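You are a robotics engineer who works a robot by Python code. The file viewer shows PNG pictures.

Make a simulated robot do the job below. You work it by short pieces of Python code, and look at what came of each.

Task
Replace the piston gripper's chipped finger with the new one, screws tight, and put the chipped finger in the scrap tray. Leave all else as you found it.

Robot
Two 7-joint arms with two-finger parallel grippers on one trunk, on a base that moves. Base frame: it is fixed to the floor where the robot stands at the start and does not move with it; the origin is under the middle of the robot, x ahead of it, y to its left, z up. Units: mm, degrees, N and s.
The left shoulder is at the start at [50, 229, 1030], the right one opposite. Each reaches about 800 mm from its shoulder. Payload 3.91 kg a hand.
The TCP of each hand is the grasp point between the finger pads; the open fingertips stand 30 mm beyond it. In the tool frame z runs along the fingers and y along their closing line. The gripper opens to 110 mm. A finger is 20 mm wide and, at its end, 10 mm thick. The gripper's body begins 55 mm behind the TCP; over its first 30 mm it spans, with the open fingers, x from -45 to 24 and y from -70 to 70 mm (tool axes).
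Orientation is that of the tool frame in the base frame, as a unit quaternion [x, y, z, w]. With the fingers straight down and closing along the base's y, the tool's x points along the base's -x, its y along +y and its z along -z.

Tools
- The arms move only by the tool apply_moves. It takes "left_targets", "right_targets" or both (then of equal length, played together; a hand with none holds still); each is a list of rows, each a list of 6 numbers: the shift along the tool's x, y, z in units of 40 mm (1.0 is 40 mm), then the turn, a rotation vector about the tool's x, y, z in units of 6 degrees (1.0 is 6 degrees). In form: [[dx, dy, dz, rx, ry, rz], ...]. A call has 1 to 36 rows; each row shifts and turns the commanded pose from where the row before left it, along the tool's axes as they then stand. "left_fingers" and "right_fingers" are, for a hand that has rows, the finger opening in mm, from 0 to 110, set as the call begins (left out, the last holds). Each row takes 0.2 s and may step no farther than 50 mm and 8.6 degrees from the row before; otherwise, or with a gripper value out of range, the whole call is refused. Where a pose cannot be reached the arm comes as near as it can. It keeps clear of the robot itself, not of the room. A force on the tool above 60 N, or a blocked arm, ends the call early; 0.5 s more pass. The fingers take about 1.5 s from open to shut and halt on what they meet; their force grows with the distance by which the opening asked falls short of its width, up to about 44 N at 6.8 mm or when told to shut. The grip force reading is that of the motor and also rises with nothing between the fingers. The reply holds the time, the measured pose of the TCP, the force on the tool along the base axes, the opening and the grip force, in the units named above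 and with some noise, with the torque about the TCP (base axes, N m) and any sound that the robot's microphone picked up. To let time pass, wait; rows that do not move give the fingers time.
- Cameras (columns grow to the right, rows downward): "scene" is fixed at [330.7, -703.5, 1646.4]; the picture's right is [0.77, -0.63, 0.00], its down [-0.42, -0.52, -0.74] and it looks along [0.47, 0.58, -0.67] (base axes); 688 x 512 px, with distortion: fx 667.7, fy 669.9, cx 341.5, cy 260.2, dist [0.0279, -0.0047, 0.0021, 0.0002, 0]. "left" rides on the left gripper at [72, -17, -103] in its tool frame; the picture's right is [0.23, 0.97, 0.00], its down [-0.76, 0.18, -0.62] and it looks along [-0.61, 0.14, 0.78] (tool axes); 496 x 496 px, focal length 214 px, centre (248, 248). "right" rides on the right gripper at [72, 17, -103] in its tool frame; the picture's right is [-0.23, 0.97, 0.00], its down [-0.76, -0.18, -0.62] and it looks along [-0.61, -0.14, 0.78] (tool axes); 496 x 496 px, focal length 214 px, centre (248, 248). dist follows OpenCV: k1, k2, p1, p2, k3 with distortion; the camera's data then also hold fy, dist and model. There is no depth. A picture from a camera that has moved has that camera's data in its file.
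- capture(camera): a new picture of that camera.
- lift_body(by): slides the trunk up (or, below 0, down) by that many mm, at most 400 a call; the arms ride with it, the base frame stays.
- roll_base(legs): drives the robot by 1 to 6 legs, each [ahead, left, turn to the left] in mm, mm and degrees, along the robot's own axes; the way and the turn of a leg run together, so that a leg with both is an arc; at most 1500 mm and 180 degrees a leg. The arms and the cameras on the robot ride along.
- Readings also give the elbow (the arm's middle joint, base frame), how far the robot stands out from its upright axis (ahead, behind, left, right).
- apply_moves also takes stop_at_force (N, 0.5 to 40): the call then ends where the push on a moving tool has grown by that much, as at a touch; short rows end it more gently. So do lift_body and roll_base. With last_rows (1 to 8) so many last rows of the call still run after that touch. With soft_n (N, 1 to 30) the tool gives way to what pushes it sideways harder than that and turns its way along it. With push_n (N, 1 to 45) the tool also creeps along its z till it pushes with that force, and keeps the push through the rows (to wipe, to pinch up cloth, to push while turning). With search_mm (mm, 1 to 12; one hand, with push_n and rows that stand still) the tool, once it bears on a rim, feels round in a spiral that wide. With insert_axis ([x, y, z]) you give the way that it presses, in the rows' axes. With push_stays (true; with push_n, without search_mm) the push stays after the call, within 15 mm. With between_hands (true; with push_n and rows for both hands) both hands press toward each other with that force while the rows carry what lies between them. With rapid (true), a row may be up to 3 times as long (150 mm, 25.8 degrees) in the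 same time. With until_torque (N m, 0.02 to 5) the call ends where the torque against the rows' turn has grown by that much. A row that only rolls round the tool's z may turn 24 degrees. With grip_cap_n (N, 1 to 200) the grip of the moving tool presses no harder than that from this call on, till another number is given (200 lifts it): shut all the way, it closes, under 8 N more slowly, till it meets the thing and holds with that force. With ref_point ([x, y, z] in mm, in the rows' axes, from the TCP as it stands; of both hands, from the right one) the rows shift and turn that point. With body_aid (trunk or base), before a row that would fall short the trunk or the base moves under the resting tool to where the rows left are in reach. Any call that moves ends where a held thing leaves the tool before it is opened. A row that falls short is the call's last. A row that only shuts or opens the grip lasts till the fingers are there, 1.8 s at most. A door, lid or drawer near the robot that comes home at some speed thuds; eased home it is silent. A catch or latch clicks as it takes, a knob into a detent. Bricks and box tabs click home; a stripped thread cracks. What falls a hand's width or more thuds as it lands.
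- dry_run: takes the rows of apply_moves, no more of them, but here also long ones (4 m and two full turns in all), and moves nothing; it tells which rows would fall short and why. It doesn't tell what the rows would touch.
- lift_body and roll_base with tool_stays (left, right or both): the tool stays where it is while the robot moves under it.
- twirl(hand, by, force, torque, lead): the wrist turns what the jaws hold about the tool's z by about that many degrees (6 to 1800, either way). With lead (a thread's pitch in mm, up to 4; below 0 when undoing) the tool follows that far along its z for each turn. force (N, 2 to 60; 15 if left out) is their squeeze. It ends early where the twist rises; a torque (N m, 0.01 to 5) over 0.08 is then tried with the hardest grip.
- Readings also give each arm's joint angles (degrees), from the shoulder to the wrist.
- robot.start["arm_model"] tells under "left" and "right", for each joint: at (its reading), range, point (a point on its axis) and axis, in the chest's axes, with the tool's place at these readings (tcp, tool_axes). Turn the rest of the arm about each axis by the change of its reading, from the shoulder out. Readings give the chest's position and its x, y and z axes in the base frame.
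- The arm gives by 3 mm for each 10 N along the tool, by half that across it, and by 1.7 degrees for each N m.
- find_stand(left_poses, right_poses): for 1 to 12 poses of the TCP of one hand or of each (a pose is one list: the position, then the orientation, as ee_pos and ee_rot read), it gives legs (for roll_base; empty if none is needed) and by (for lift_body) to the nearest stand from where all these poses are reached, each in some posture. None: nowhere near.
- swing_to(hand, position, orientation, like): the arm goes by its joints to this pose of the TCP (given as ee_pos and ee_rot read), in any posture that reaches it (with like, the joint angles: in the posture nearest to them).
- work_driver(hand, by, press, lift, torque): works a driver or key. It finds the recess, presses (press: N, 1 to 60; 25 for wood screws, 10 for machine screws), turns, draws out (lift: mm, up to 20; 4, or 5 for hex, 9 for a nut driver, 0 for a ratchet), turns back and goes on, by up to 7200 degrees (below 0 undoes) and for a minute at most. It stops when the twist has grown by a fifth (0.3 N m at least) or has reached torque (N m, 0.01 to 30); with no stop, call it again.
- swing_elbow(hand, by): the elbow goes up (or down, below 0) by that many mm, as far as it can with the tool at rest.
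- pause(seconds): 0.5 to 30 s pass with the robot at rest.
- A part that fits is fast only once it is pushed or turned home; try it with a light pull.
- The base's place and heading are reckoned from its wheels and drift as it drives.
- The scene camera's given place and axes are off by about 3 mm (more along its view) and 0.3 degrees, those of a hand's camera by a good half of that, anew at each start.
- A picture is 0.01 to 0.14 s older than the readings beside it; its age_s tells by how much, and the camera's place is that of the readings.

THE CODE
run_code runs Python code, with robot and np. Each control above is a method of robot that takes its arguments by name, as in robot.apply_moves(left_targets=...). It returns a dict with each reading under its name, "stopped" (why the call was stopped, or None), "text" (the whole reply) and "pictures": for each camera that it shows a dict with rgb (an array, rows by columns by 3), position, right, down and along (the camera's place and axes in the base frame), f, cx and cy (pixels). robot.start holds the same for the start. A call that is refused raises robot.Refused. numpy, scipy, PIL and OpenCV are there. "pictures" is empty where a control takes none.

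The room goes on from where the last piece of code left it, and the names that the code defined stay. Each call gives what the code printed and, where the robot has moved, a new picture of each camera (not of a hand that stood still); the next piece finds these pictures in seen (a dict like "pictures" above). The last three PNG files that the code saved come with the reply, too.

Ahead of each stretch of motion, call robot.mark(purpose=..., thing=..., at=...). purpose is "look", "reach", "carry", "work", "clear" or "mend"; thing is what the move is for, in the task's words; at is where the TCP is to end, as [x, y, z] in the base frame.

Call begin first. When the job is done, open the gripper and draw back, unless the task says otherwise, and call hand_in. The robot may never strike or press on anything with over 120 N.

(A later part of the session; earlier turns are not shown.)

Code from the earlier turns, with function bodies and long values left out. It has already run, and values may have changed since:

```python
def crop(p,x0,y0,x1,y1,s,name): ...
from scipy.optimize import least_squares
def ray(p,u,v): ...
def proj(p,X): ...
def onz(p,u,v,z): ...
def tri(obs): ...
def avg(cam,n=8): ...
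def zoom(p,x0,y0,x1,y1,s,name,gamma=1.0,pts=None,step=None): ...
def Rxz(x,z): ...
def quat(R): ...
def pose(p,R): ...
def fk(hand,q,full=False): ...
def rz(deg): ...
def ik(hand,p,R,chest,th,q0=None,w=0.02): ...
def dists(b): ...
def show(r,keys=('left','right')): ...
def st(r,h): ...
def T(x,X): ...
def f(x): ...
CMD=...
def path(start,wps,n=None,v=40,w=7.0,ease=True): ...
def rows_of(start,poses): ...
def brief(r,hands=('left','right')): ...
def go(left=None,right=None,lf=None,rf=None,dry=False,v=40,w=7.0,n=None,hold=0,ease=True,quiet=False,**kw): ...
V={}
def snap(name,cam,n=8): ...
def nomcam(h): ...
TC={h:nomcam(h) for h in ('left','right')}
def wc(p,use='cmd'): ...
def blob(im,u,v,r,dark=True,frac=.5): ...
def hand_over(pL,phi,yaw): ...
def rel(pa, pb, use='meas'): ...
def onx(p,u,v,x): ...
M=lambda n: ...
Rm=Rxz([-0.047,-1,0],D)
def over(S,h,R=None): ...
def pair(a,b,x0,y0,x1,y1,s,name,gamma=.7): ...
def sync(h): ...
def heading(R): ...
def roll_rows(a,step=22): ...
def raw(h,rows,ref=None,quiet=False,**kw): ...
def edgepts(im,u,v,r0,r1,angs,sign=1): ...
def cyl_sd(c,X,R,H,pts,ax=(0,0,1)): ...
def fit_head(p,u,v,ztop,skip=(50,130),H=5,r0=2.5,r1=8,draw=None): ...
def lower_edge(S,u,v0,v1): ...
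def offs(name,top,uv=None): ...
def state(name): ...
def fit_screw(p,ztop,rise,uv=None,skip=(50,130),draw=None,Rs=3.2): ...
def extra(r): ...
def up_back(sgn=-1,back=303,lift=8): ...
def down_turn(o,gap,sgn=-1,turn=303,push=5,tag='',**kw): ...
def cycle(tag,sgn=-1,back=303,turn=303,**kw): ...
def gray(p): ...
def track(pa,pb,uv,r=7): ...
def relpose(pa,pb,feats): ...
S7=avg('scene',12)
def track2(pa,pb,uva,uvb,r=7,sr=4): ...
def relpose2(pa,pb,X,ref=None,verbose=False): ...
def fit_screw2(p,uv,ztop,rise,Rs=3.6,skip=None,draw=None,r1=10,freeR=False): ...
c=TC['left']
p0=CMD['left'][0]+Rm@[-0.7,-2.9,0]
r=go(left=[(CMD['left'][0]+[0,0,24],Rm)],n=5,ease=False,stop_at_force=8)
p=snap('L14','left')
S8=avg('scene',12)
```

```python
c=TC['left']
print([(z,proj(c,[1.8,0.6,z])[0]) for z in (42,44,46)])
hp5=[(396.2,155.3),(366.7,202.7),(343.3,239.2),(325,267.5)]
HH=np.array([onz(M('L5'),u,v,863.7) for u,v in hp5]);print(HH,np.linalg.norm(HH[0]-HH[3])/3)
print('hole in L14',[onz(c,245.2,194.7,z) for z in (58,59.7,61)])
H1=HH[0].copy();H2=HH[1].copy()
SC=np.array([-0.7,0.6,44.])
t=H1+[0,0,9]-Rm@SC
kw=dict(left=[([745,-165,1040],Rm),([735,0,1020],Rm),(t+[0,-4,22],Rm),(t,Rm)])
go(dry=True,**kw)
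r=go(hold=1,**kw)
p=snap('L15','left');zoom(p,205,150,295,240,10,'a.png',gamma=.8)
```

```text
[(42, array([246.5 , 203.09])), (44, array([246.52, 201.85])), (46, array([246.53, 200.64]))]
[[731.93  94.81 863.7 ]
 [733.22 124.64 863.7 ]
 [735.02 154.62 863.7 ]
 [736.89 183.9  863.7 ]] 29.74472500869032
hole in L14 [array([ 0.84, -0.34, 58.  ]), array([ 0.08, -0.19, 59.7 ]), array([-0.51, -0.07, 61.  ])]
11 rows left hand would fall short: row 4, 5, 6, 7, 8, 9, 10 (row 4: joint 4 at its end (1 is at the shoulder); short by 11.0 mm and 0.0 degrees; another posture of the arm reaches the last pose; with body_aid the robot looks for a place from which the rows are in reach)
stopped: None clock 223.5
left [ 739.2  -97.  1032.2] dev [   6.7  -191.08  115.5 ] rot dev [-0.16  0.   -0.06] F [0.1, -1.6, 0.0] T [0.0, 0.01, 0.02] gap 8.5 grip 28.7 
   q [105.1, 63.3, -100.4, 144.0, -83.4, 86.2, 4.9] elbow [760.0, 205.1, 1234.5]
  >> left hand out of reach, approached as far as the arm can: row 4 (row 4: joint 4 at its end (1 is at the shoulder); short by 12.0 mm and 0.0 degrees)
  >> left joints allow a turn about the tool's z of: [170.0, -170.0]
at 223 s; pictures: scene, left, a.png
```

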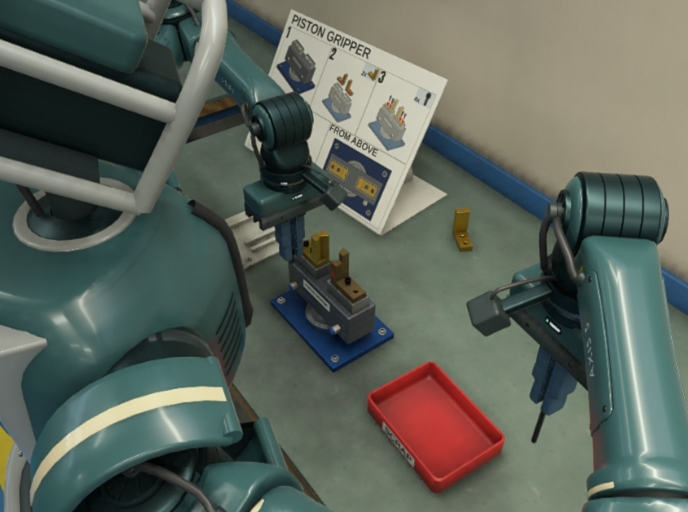

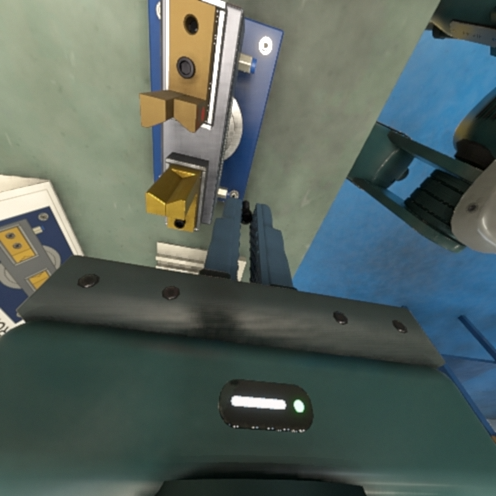

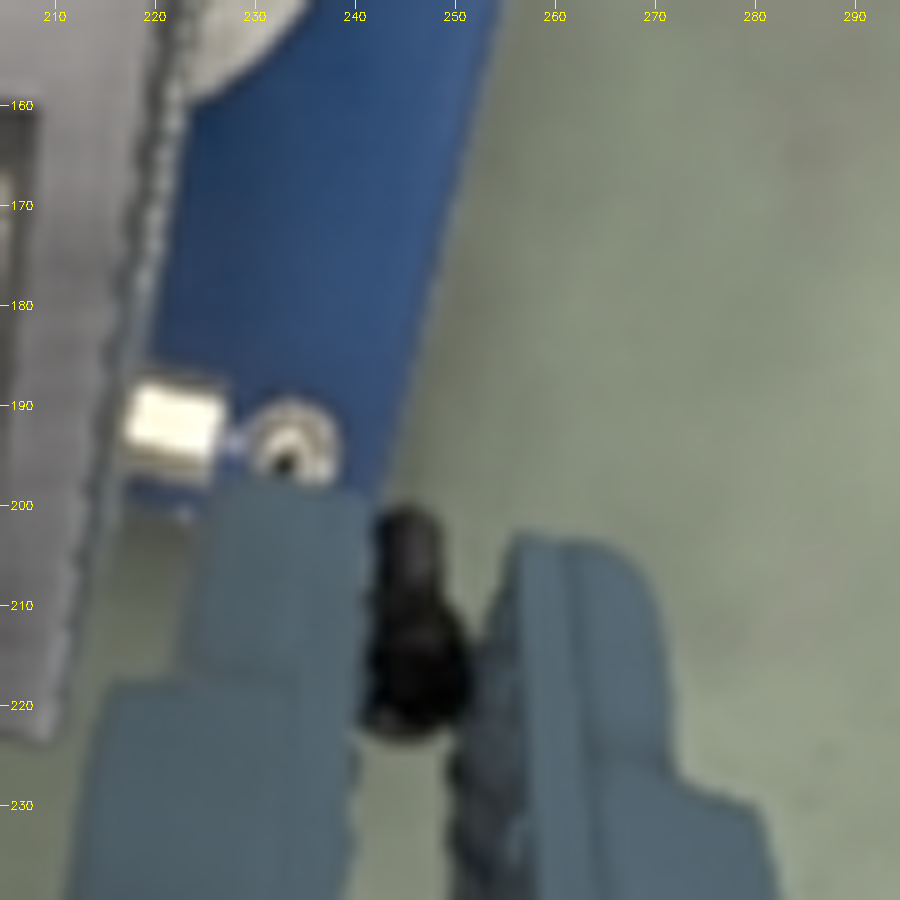

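```python
CMD['left']=[st(r,'left')[0],Rm.copy()]
def safe(**kw):
    d={k:v for k,v in kw.items() if k in ('left','right','v','w','n','ease')}
    t=go(dry=True,**d)['text']
    if 'every row is in reach' not in t: raise RuntimeError('not in reach')
    return go(**kw)
SC=np.array([-0.7,0.3,46.])
H3,H4=HH[2].copy(),HH[3].copy()
t=H3+[0,0,9]-Rm@SC
robot.mark(purpose='carry',thing="chipped finger's outer screw",at=(H3+[0,0,31]).tolist())
r=safe(left=[([752,-100,1068],Rm),([788,-40,1075],Rm),([785,70,1030],Rm),(t+[3,-4,24],Rm),(t,Rm)],hold=1)
p=snap('L16','left');zoom(p,205,150,295,240,10,'a.png',gamma=.8)
```

```text
11 rows every row is in reach
stopped: None clock 226.1
left [734.9 154.6 916.6] dev [-0.38  0.7  -2.1 ] rot dev [ 0.    0.16 -0.06] F [-0.1, -0.1, 0.1] T [-0.01, 0.01, 0.0] gap 8.5 grip 28.3 
   q [98.3, 121.9, -116.0, 134.6, -106.5, 80.0, -59.8] elbow [476.3, 300.7, 1166.3]
  >> left joints allow a turn about the tool's z of: [110.0, -250.0]
at 226 s; pictures: scene, left, a.png
```

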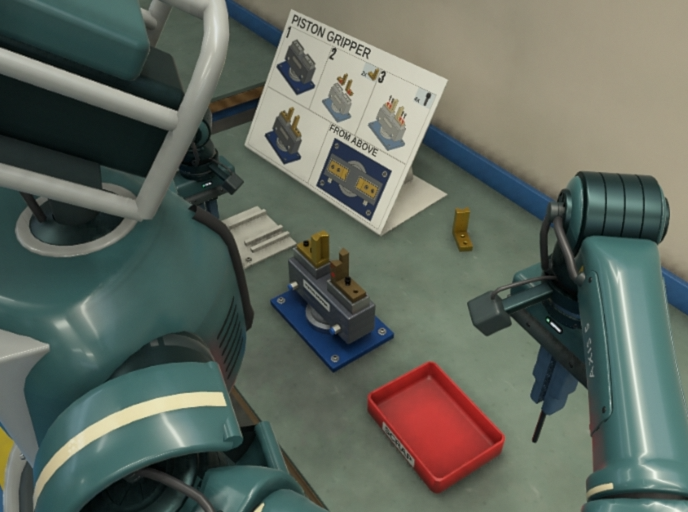

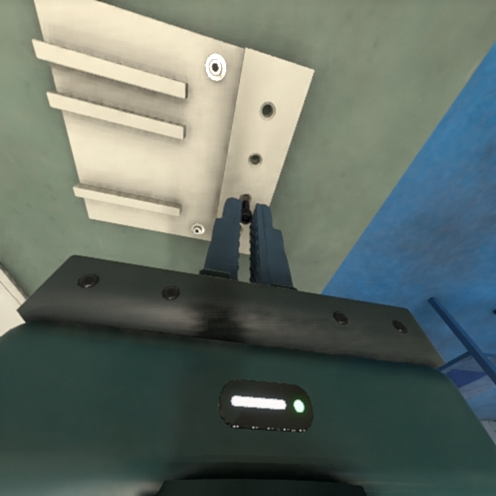

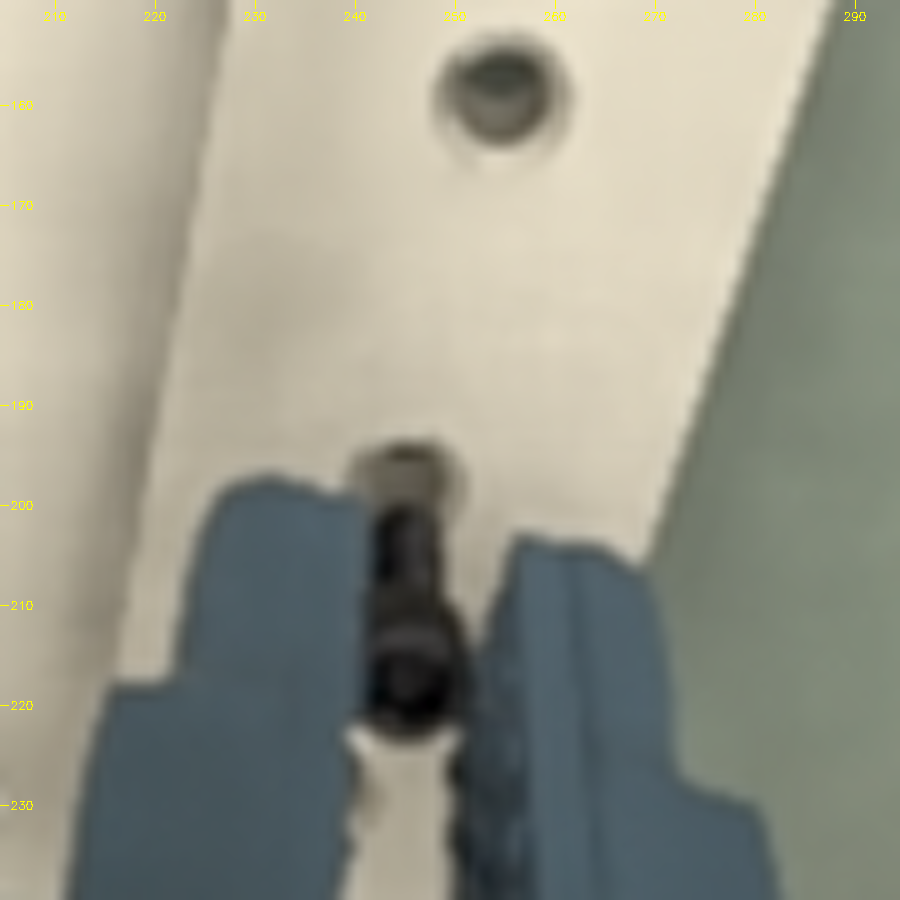

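```python
c=TC['left'];p=V['L16']
b1=blob(p['rgb'],267.5,110,11,frac=.85)[0];b2=blob(p['rgb'],254.7,159.3,10,frac=.85)[0];print(b1,b2)
for z in (52,53,54,55):
    A=np.array([onz(c,*b,z) for b in (b1,b2,(245.3,198))]);print(z,A,np.linalg.norm(A[0]-A[1]),2*A[1]-A[0])
for z in (44,46): print('tip',onz(c,245.2,203.2,z))
print('head',onz(c,245.4,218.3,24))
```

```text
[267.27 110.22] [254.6  159.54]
52 [[60.02  0.2  52.  ]
 [30.33 -0.22 52.  ]
 [ 0.88 -0.21 52.  ]] 29.701755047746175 [ 0.63 -0.64 52.  ]
53 [[59.94  0.3  53.  ]
 [30.05 -0.12 53.  ]
 [ 0.42 -0.11 53.  ]] 29.89487439135961 [ 0.16 -0.55 53.  ]
54 [[59.86  0.4  54.  ]
 [29.78 -0.03 54.  ]
 [-0.05 -0.02 54.  ]] 30.08799373497304 [-0.31 -0.46 54.  ]
55 [[59.78  0.49 55.  ]
 [29.5   0.06 55.  ]
 [-0.51  0.08 55.  ]] 30.281113078586483 [-0.77 -0.36 55.  ]
tip [ 0.51 -0.11 44.  ]
tip [-0.48  0.09 46.  ]
head [-0.53  0.47 24.  ]
at 226 s; pictures: none, as the robot has not moved
```

```python
p0=CMD['left'][0]+Rm@[0.5,-0.4,0]
r=go(left=[(p0+[0,0,-4],Rm),(p0+[0,0,-22.5],Rm)],n=6,ease=False,stop_at_force=4)
p=snap('L17','left');zoom(p,205,160,295,250,10,'a.png',gamma=.8)
```

```text
stopped: stopped in row 6 (left hand): the force on the tool changed by as much as was asked; the commanded pose now lies on the row's line, as far along as the tool got clock 228.1
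left [735.2 155.7 896.6] dev [-0.46  2.31  0.4 ] rot dev [ 0.    0.16 -0.06] F [-0.7, 0.1, 0.6] T [0.03, 0.02, -0.02] gap 8.5 grip 28.2 
   q [99.3, 120.5, -121.7, 132.8, -109.9, 76.4, -58.8] elbow [484.6, 302.9, 1163.1]
  >> left joints allow a turn about the tool's z of: [110.0, -250.0]
  >> stopped in row 6 (left hand): the force on the tool changed by as much as was asked; the commanded pose now lies on the row's line, as far along as the tool got
at 228 s; pictures: scene, left, a.png
```

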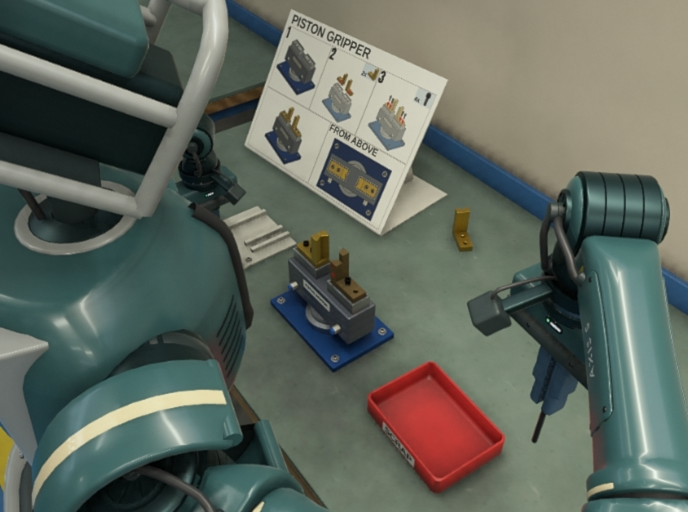

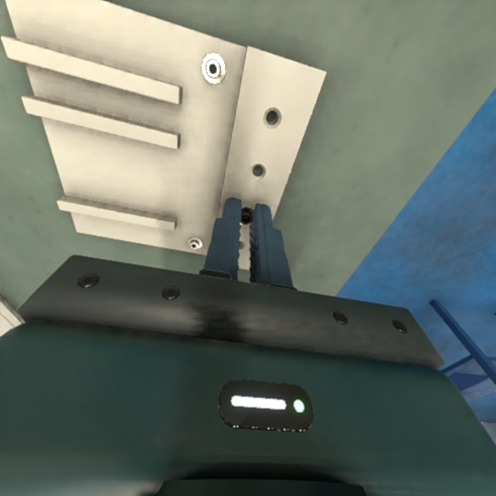

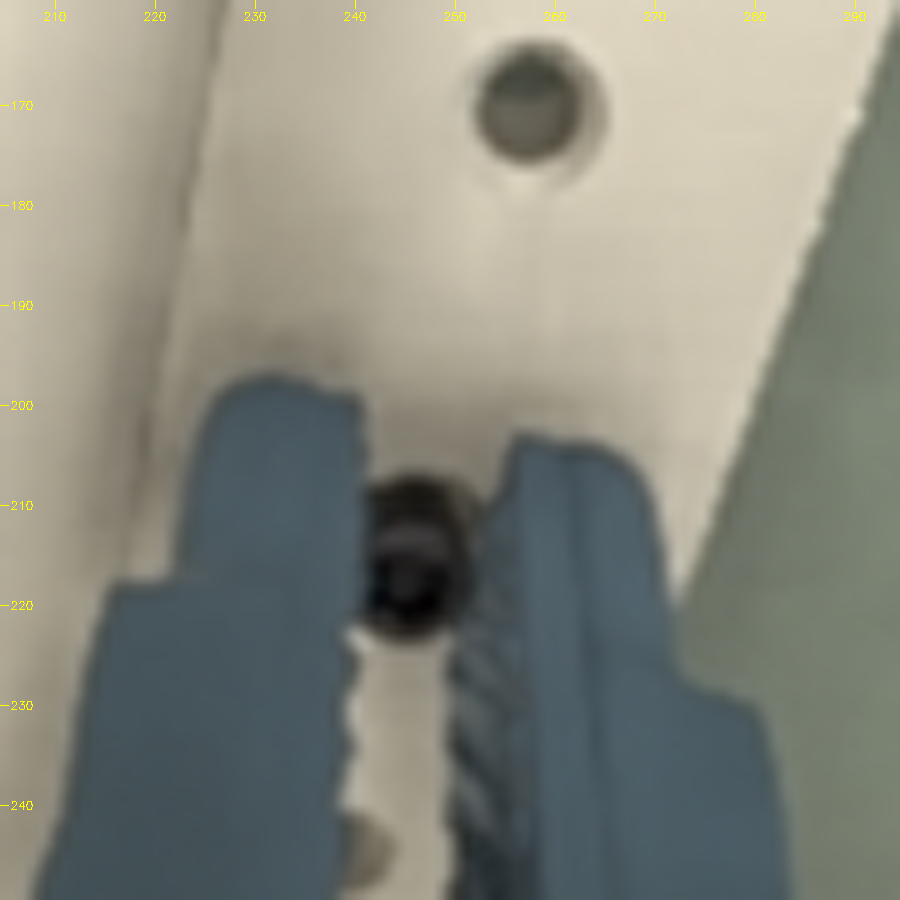

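```python
P_H3=st(r,'left')[0].copy()
robot.mark(purpose='clear',thing="chipped finger's outer screw",at=(P_H3+[0,0,30]).tolist())
r=go(left=[(CMD['left'][0],Rm)],n=1,lf=20,quiet=True)
p=snap('L18','left');zoom(p,205,160,295,250,10,'a.png',gamma=.8)
robot.mark(purpose='reach',thing="chipped finger's inner screw",at=[786.5,-169,1002])
r=safe(left=[(P_H3+[0,0,35],Rm),([785,70,1020],Rm),([788,-50,1062],Rm),([786.5,-170,1058],Rm),([786.5,-170,1046],Rm)],hold=1)
p=snap('L19','left');zoom(p,195,140,305,260,8,'b.png',gamma=.7)
```

```text
13 rows every row is in reach
stopped: None clock 231.6
left [ 786.9 -172.3 1045. ] dev [ 0.4 -2.3 -1. ] rot dev [ 0.    0.16 -0.06] F [-0.5, 0.2, 0.0] T [0.0, 0.01, 0.0] gap 20.7 grip 0.0 
   q [107.1, 45.9, -100.9, 127.3, -79.4, 84.2, 4.8] elbow [807.4, 126.4, 1262.9]
  >> left joints allow a turn about the tool's z of: [170.0, -170.0]
at 232 s; pictures: scene, left, a.png, b.png
```

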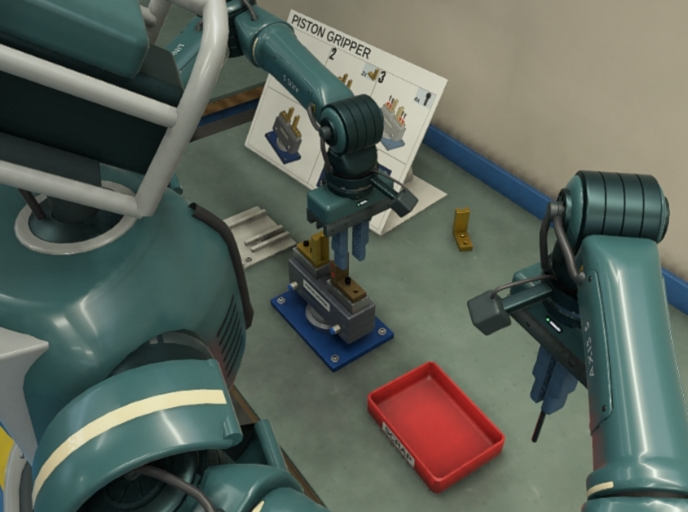

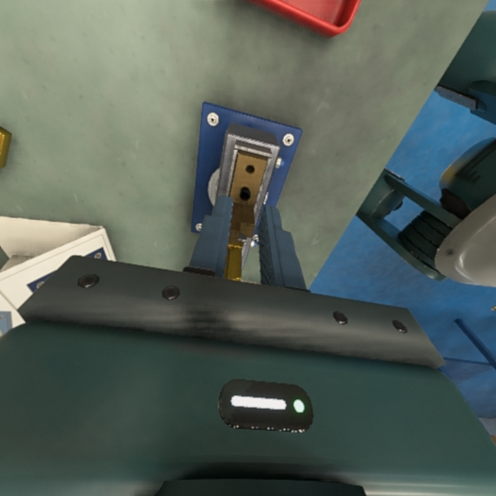

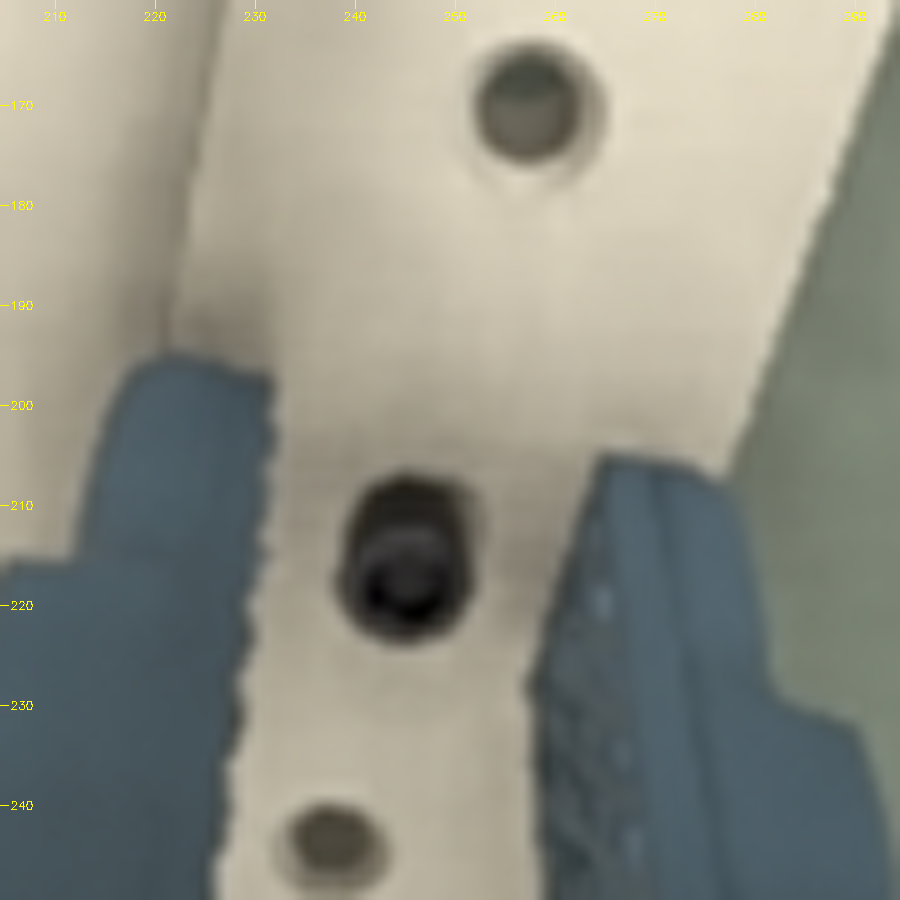

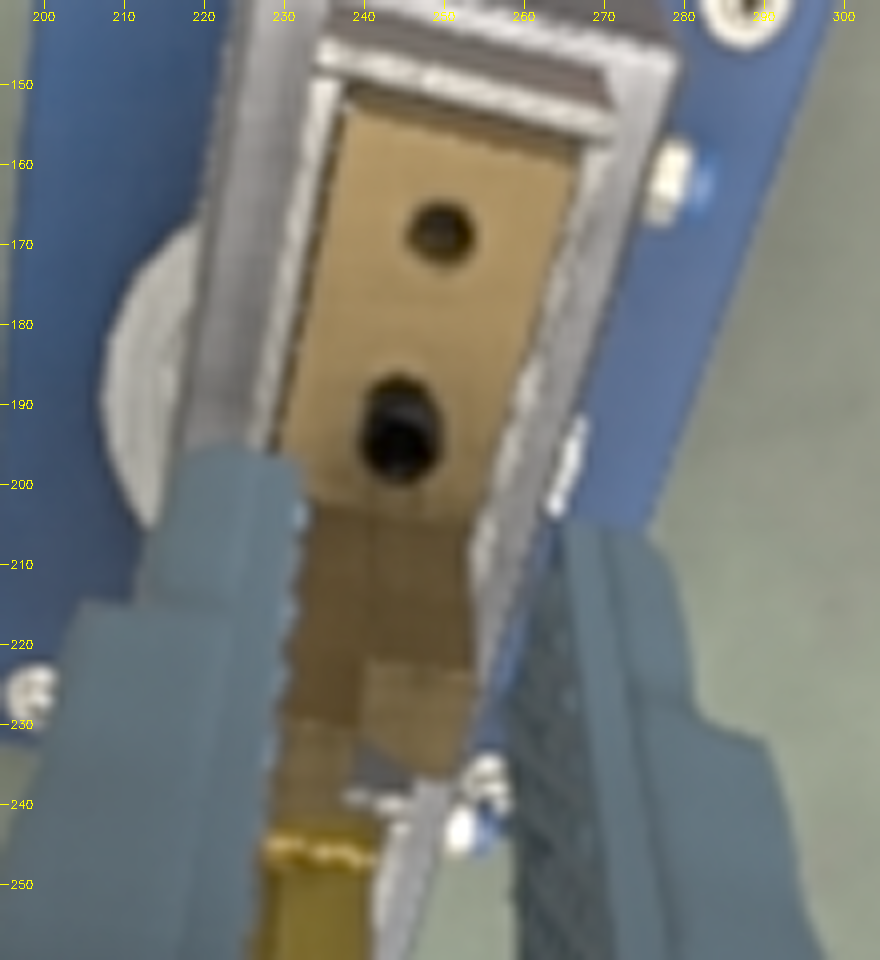

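```python
p=V['L19'];c=TC['left']
zt=1045.3-1002.1+24
for z in (zt-1,zt,zt+1):
    print(z,fit_screw2(p,(244.6,194),z,5,freeR=True),'hole',onz(c,249.7,168.8,z+11),'upright',onz(c,241,203.2,z+11))
print('upright top',onz(c,235,229.5,1045.3-1013.6))
```

```text
66.19999999999993 (array([-3.49,  0.09,  4.39,  3.44]), np.float64(0.1648510980159017)) hole [15.36  0.01 77.2 ] upright [-16.76  -0.55  77.2 ]
67.19999999999993 (array([-3.94,  0.18,  4.42,  3.48]), np.float64(0.1646883110418571)) hole [15.04  0.1  78.2 ] upright [-17.26  -0.47  78.2 ]
68.19999999999993 (array([-4.39,  0.27,  4.45,  3.51]), np.float64(0.1600528639953751)) hole [14.72  0.18 79.2 ] upright [-17.76  -0.39  79.2 ]
upright top [-16.16  -4.06  31.7 ]
at 232 s; pictures: none, as the robot has not moved
```

```python
p0=CMD['left'][0]+Rm@[-2.6,-0.4,0]
r=go(left=[(p0+[0,0,-15],Rm),(p0+[0,0,-43],Rm)],v=14,hold=1)
p=snap('L20','left');x,e=fit_screw2(p,proj(c,[-1.4,0.5,27])[0],24,5,freeR=True,r1=12,draw='a.png');print(x,e)
assert abs(x[1]-.55)<1.0 and abs(x[0]+1.3)<2 and abs(r['left_force'][2])<3
r=go(left=[(CMD['left'][0],Rm)],n=1,lf=0,grip_cap_n=25)
G_SI=[CMD['left'][0].copy(),st(r,'left')];snap('L21','left')
robot.mark(purpose='carry',thing="chipped finger's inner screw",at=(H4+[0,0,33]).tolist())
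r=go(left=[(CMD['left'][0]+[0,0,20],Rm)],n=4,ease=False,stop_at_force=8)
p=snap('L22','left');zoom(p,205,170,295,260,10,'b.png',gamma=.7)
```

```text
stopped: None clock 232.9
left [ 788.9 -170.4 1004.3] dev [ 1.88 -2.98  1.3 ] rot dev [ 0.    0.16 -0.06] F [-0.2, 0.2, -0.7] T [0.03, 0.0, 0.0] gap 20.7 grip 0.0 
   q [102.1, 46.0, -104.2, 127.6, -86.4, 80.6, 5.4] elbow [812.5, 125.3, 1240.6]
  >> left joints allow a turn about the tool's z of: [170.0, -170.0]
[-1.01  1.91  4.49  3.45] 0.14567611153273674
Traceback (most recent call last):
  File "code69", line 5, in <module>
    assert abs(x[1]-.55)<1.0 and abs(x[0]+1.3)<2 and abs(r['left_force'][2])<3
           ^^^^^^^^^^^^^^^^^^^^^^^^^^^^^^^^^^^^^^^^^^^^^^^^^^^^^^^^^^^^^^^^^^^
AssertionError
at 233 s; pictures: scene, left, a.png
```

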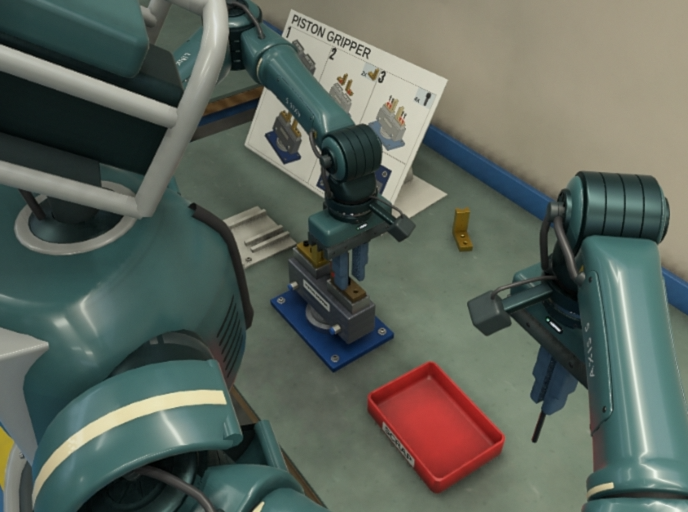

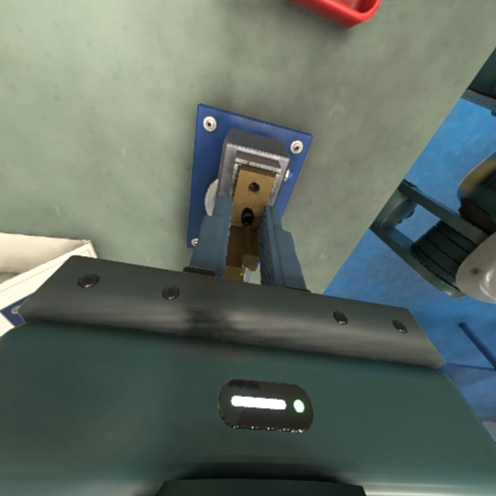

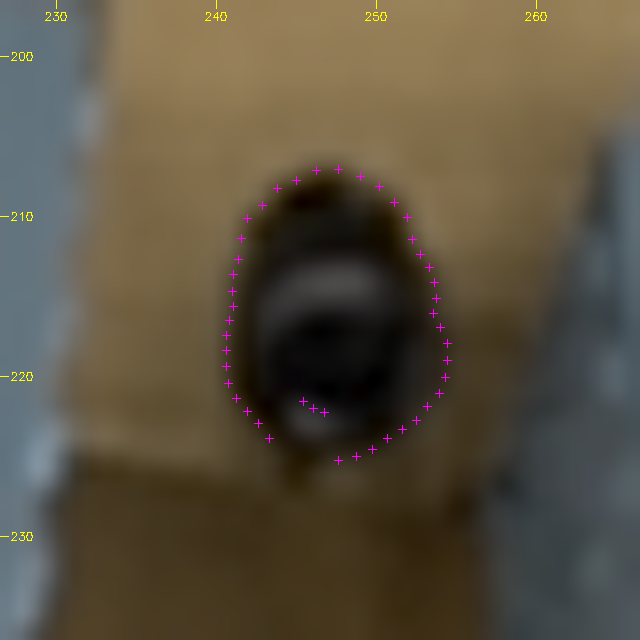

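```python
robot.mark(purpose='reach',thing="chipped finger's inner screw",at=[787,-170,1003])
r=go(left=[(CMD['left'][0]+Rm@[0,1.45,1.0],Rm)],n=1)
r=go(left=[(CMD['left'][0],Rm)],n=1,lf=0,grip_cap_n=25)
G_SI=[CMD['left'][0].copy(),st(r,'left')];snap('L21','left')
robot.mark(purpose='carry',thing="chipped finger's inner screw",at=(H4+[0,0,33]).tolist())
r=go(left=[(CMD['left'][0]+[0,0,20],Rm)],n=4,ease=False,stop_at_force=8)
p=snap('L22','left');zoom(p,205,170,295,260,10,'b.png',gamma=.7)
```

```text
stopped: None clock 233.4
left [ 786.1 -169.7 1002.9] dev [ 0.53 -2.35  0.9 ] rot dev [ 0.    0.16 -0.06] F [-0.3, -0.8, 0.1] T [-0.01, -0.02, 0.04] gap 20.7 grip 0.0 
   q [102.0, 46.1, -104.2, 128.1, -86.7, 80.5, 5.9] elbow [812.5, 125.3, 1240.6]
  >> left joints allow a turn about the tool's z of: [170.0, -160.0]
stopped: None clock 234.6
left [ 786.2 -169.6 1002.8] dev [ 0.63 -2.25  0.8 ] rot dev [ 0.    0.16 -0.06] F [1.7, -0.7, 0.3] T [-0.04, 0.05, 0.0] gap 8.4 grip 30.8 
   q [102.0, 46.1, -104.2, 128.1, -86.7, 80.5, 5.9] elbow [812.5, 125.3, 1240.6]
  >> left joints allow a turn about the tool's z of: [170.0, -160.0]
stopped: None clock 235.9
left [ 786.3 -169.5 1022.7] dev [ 0.73 -2.15  0.7 ] rot dev [ 0.    0.16 -0.06] F [0.2, 0.1, -0.4] T [-0.03, 0.02, 0.01] gap 8.4 grip 30.8 
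   q [104.0, 46.6, -102.2, 128.0, -83.4, 82.6, 5.1] elbow [810.4, 128.5, 1249.1]
  >> left joints allow a turn about the tool's z of: [170.0, -170.0]
at 236 s; pictures: scene, left, b.png
```

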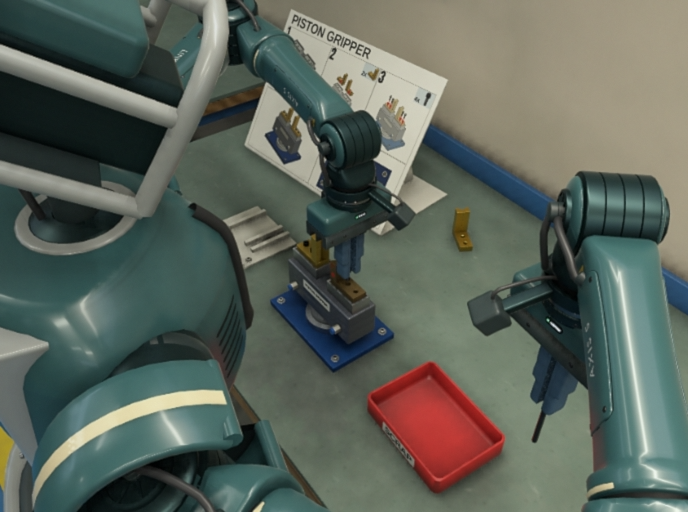

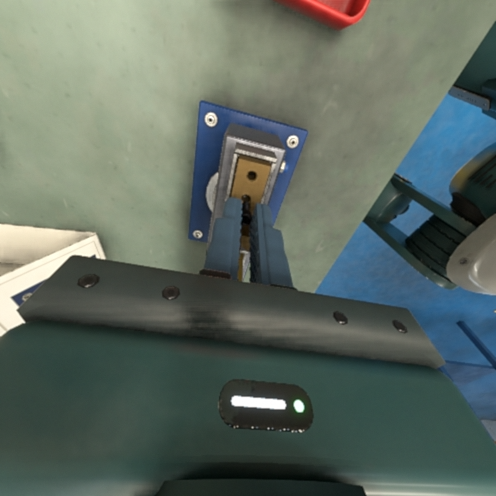

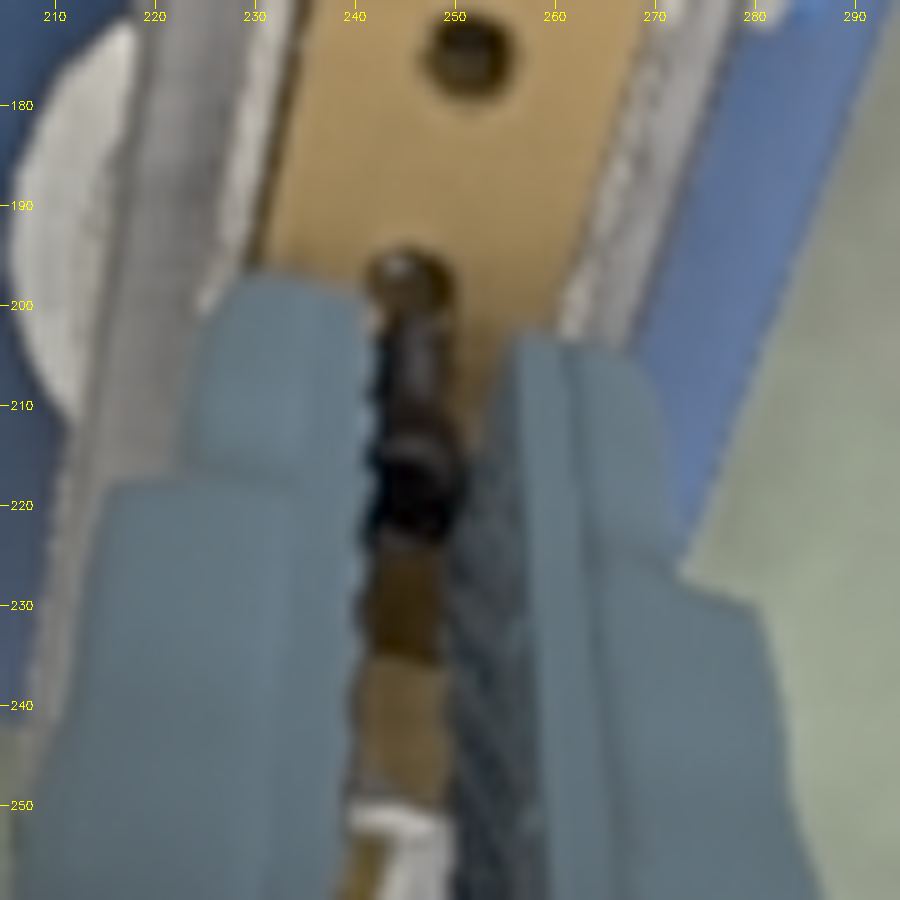

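```python
t=H4+[0,0,9]-Rm@[-1.1,.3,46]
p0=CMD['left'][0]
r=safe(left=[(p0+[0,-1,50],Rm),([788,-40,1078],Rm),([783,90,1030],Rm),(t+[3,-4,24],Rm),(t,Rm)],hold=1)
p=snap('L23','left');zoom(p,205,150,295,240,10,'a.png',gamma=.8)
zoom(p,215,60,315,180,7,'b.png',gamma=.8)
```

```text
14 rows every row is in reach
stopped: None clock 239.2
left [739.5 181.4 920.4] dev [ 2.36 -1.39  1.7 ] rot dev [ 0.    0.16 -0.06] F [0.9, 0.0, -0.3] T [0.0, 0.03, 0.0] gap 8.4 grip 30.8 
   q [102.3, 124.9, -116.6, 130.5, -106.1, 82.4, -66.6] elbow [465.4, 290.9, 1155.1]
  >> left joints allow a turn about the tool's z of: [110.0, -250.0]
at 239 s; pictures: scene, left, a.png, b.png
```

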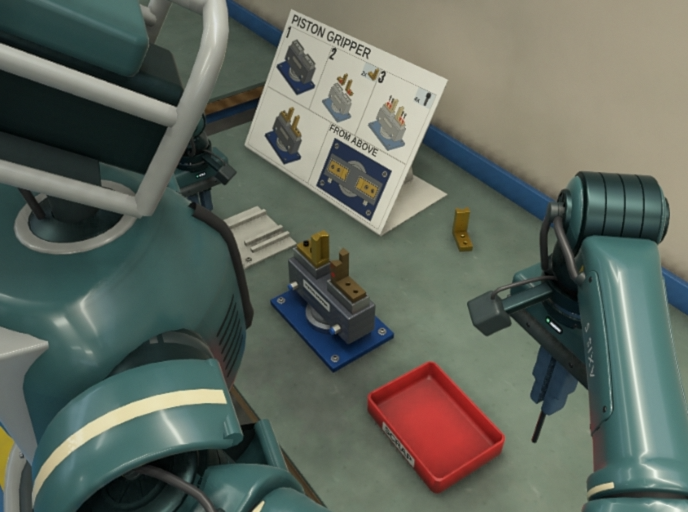

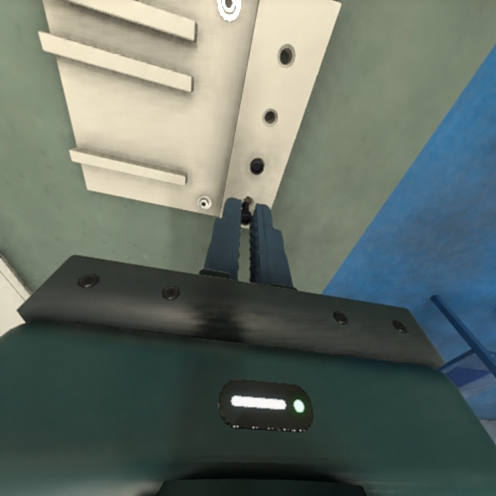

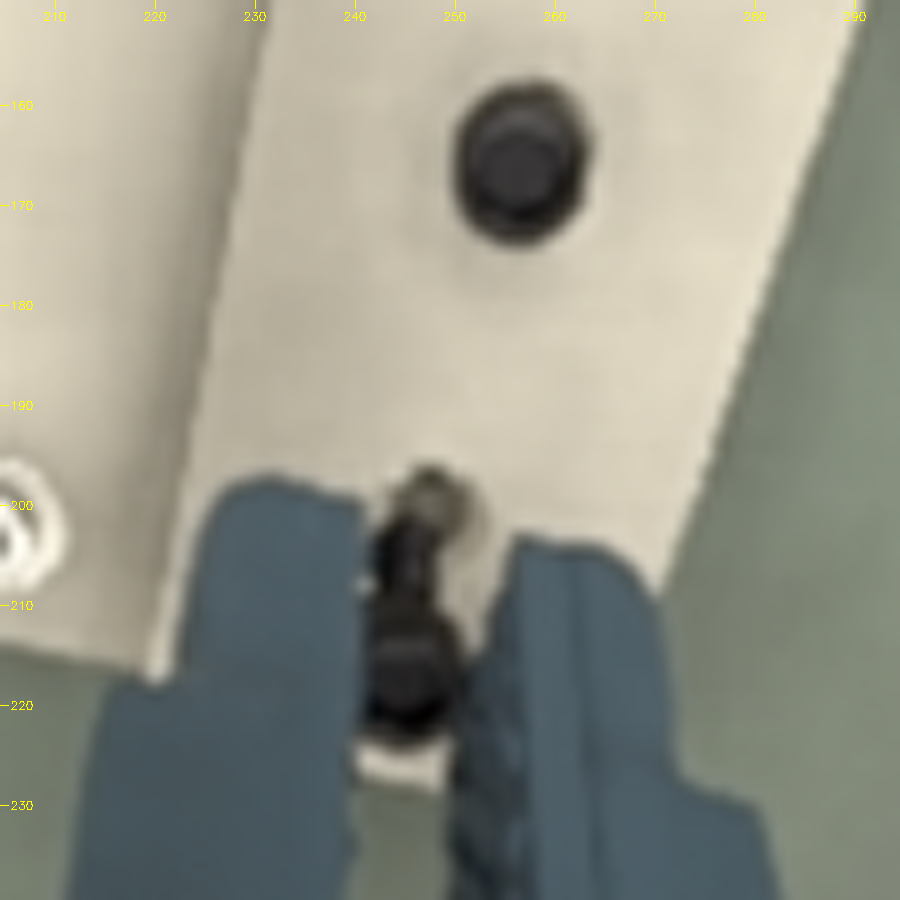

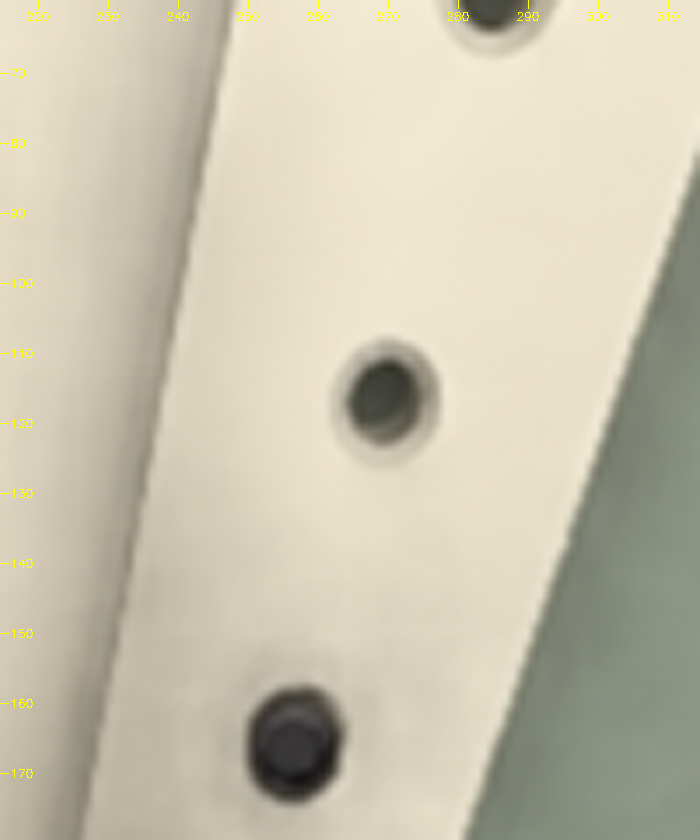

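```python
p=V['L23']
b1=blob(p['rgb'],286,55,14,frac=.85)[0];b2=blob(p['rgb'],269.6,117,12,frac=.85)[0];print(b1,b2)
for z in (55,56,57):
    A=np.array([onz(c,*b,z) for b in (b1,b2,(247.8,200.5))]);print(z,A,np.linalg.norm(A[0]-A[1]),3*A[1]-2*A[0])
print('tip',onz(c,245.2,204.2,46),'head',onz(c,245.1,218.8,24))
```

```text
[286.04  55.41] [269.86 116.95]
55 [[86.4   3.36 55.  ]
 [56.71  3.09 55.  ]
 [-2.16  2.49 55.  ]] 29.695885130687262 [-2.68  2.56 55.  ]
56 [[86.49  3.47 56.  ]
 [56.61  3.21 56.  ]
 [-2.63  2.6  56.  ]] 29.88527215320441 [-3.16  2.67 56.  ]
57 [[86.58  3.59 57.  ]
 [56.5   3.32 57.  ]
 [-3.11  2.71 57.  ]] 30.074659175721546 [-3.64  2.78 57.  ]
tip [-1.3   0.27 46.  ] head [-0.96  0.36 24.  ]
at 239 s; pictures: none, as the robot has not moved
```

```python
p0=CMD['left'][0]+Rm@[-2.0,2.3,0]
r=go(left=[(p0+[0,0,-5],Rm)],n=1,quiet=True)
r=go(left=[(p0+[0,0,-25.5],Rm)],n=5,ease=False,stop_at_force=4)
p=snap('L24','left');zoom(p,205,160,295,250,10,'a.png',gamma=.8)
```

```text
stopped: stopped in row 5 (left hand): the force on the tool changed by as much as was asked; the commanded pose now lies on the row's line, as far along as the tool got clock 241.5
left [735.2 182.3 897.9] dev [ 0.27 -2.59  4.7 ] rot dev [ 0.    0.16 -0.06] F [-0.3, 0.5, 0.9] T [-0.02, -0.03, 0.0] gap 8.4 grip 30.8 
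   q [102.8, 124.8, -121.9, 128.8, -109.3, 78.5, -66.7] elbow [462.0, 296.0, 1155.4]
  >> left joints allow a turn about the tool's z of: [110.0, -250.0]
  >> stopped in row 5 (left hand): the force on the tool changed by as much as was asked; the commanded pose now lies on the row's line, as far along as the tool got
at 241 s; pictures: scene, left, a.png
```

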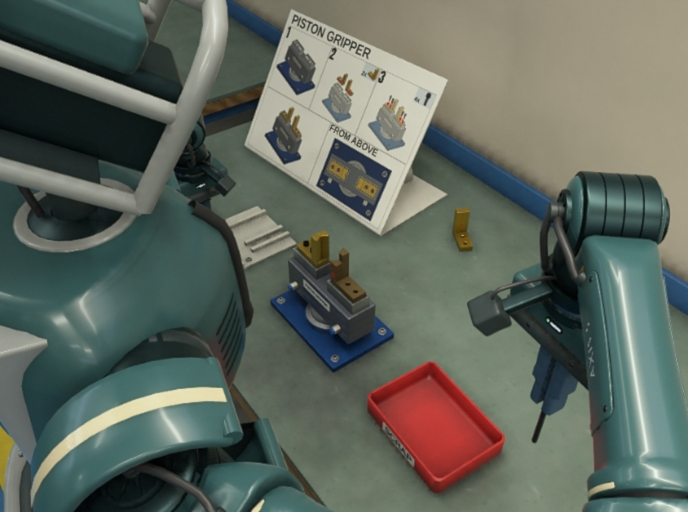

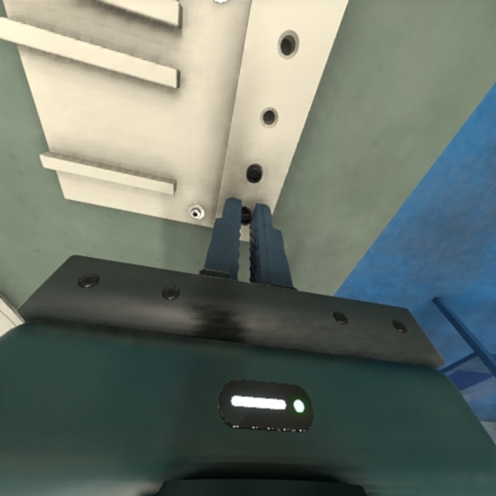

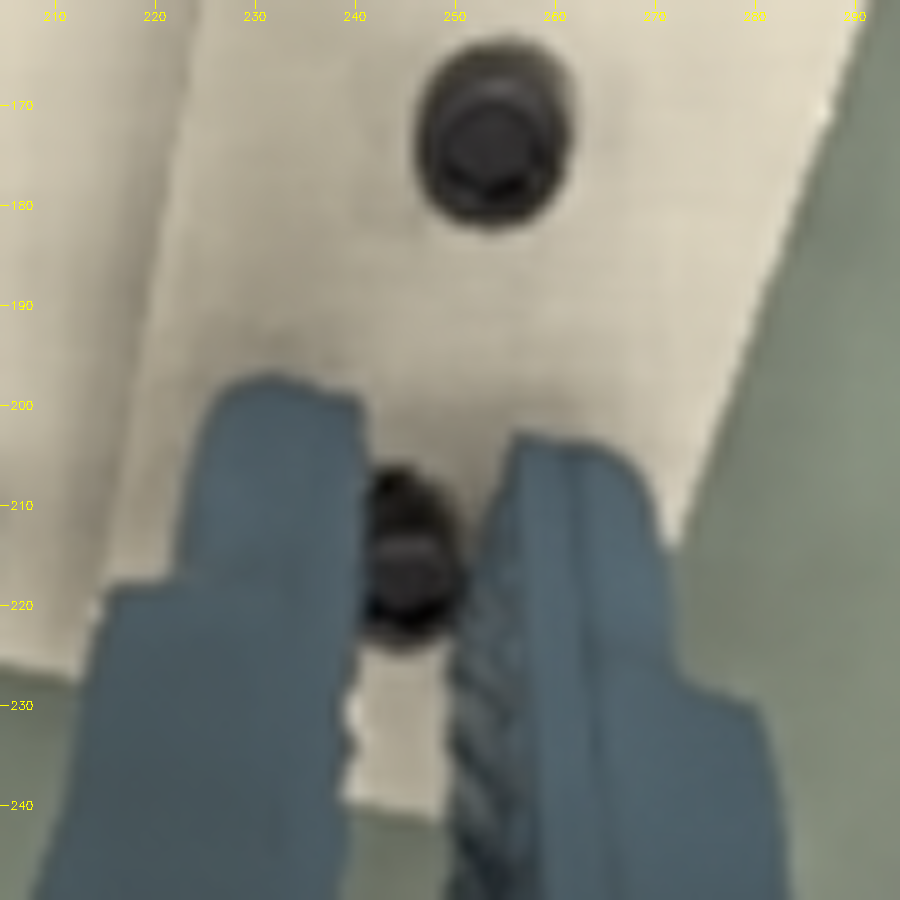

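```python
P_H4=st(r,'left')[0].copy()
robot.mark(purpose='clear',thing="chipped finger's inner screw",at=(P_H4+[0,0,30]).tolist())
r=go(left=[(CMD['left'][0],Rm)],n=1,lf=20,quiet=True)
snap('L25','left')
robot.mark(purpose='reach',thing="chipped finger",at=[787,-148.5,1006])
r=safe(left=[(P_H4+[0,0,35],Rm),([783,90,1020],Rm),([788,-50,1062],Rm),([787,-148.5,1060],Rm),([787,-148.5,1050],Rm)],hold=1,lf=42)
p=snap('L26','left');zoom(p,195,115,315,260,7,'b.png',gamma=.7)
```

```text
13 rows every row is in reach
stopped: None clock 245.2
left [ 786.3 -149.6 1050.4] dev [-0.7 -1.1  0.4] rot dev [0.   0.16 0.02] F [0.2, 0.6, -0.3] T [0.0, -0.02, 0.02] gap 42.5 grip 0.1 
   q [109.4, 50.7, -102.6, 129.9, -78.7, 84.3, 2.4] elbow [793.1, 148.9, 1265.9]
  >> left joints allow a turn about the tool's z of: [170.0, -170.0]
at 245 s; pictures: scene, left, b.png
```

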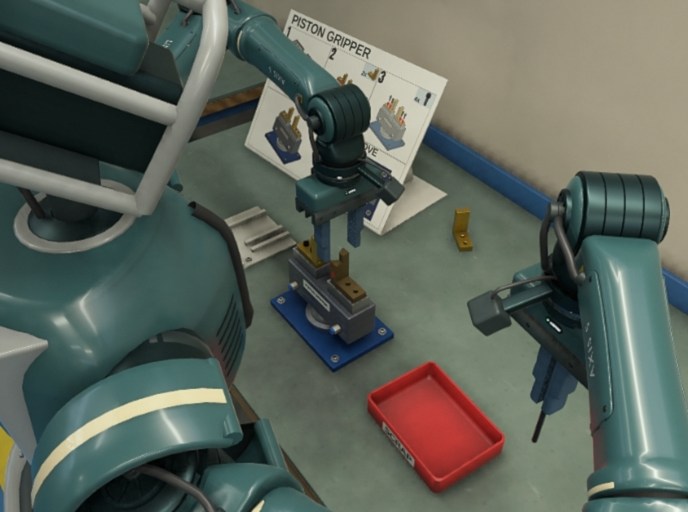

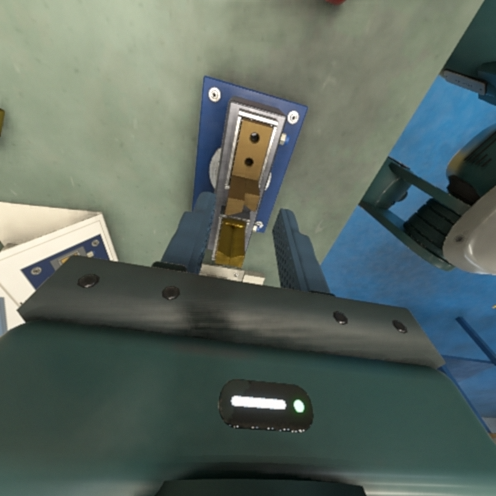

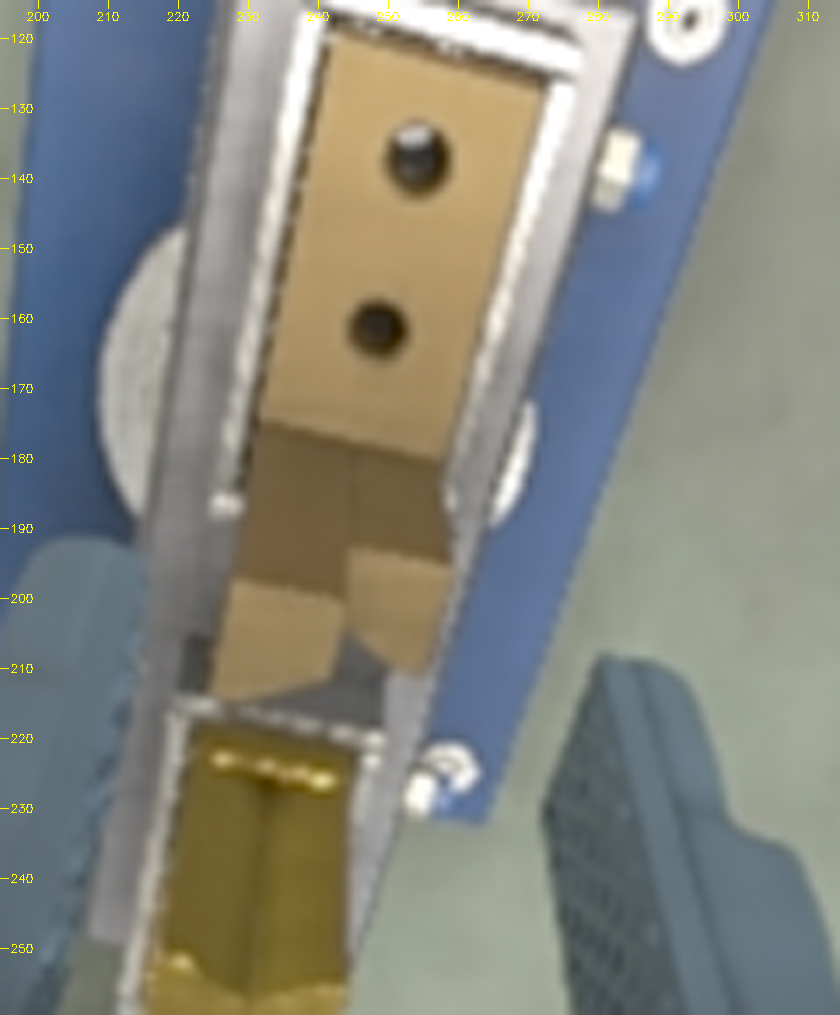

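```python
p=V['L26'];zf=1050.4-1002.1+35
h1=blob(p['rgb'],254.2,137.3,8)[0];h2=blob(p['rgb'],248.6,161.5,8)[0];print(h1,h2)
for z in (zf-1,zf,zf+1):
    A=np.array([onz(c,u,v,z) for u,v in [(254.2,137.3),h2,(242.2,119.7),(272,127.6),(231.8,174.5),(257.6,180.3)]]);print(z,A)
print([onz(c,u,v,zf-47) for u,v in [(228,197),(244,200.3),(225,214.7)]])
```

```text
[254.39 137.94] [248.66 161.66]
82.30000000000007 [[ 38.11  -1.76  82.3 ]
 [ 19.25  -1.77  82.3 ]
 [ 47.6  -13.37  82.3 ]
 [ 47.65   9.78  82.3 ]
 [  5.49 -13.51  82.3 ]
 [  5.6    9.51  82.3 ]]
83.30000000000007 [[ 37.93  -1.69  83.3 ]
 [ 18.96  -1.7   83.3 ]
 [ 47.46 -13.36  83.3 ]
 [ 47.52   9.91  83.3 ]
 [  5.13 -13.5   83.3 ]
 [  5.23   9.64  83.3 ]]
84.30000000000007 [[ 37.74  -1.62  84.3 ]
 [ 18.67  -1.63  84.3 ]
 [ 47.33 -13.35  84.3 ]
 [ 47.38  10.05  84.3 ]
 [  4.77 -13.5   84.3 ]
 [  4.87   9.77  84.3 ]]
[array([  6.2 , -13.54,  36.3 ]), array([ 6.29, -2.19, 36.3 ]), array([ -8.1 , -13.32,  36.3 ])]
at 245 s; pictures: none, as the robot has not moved
```

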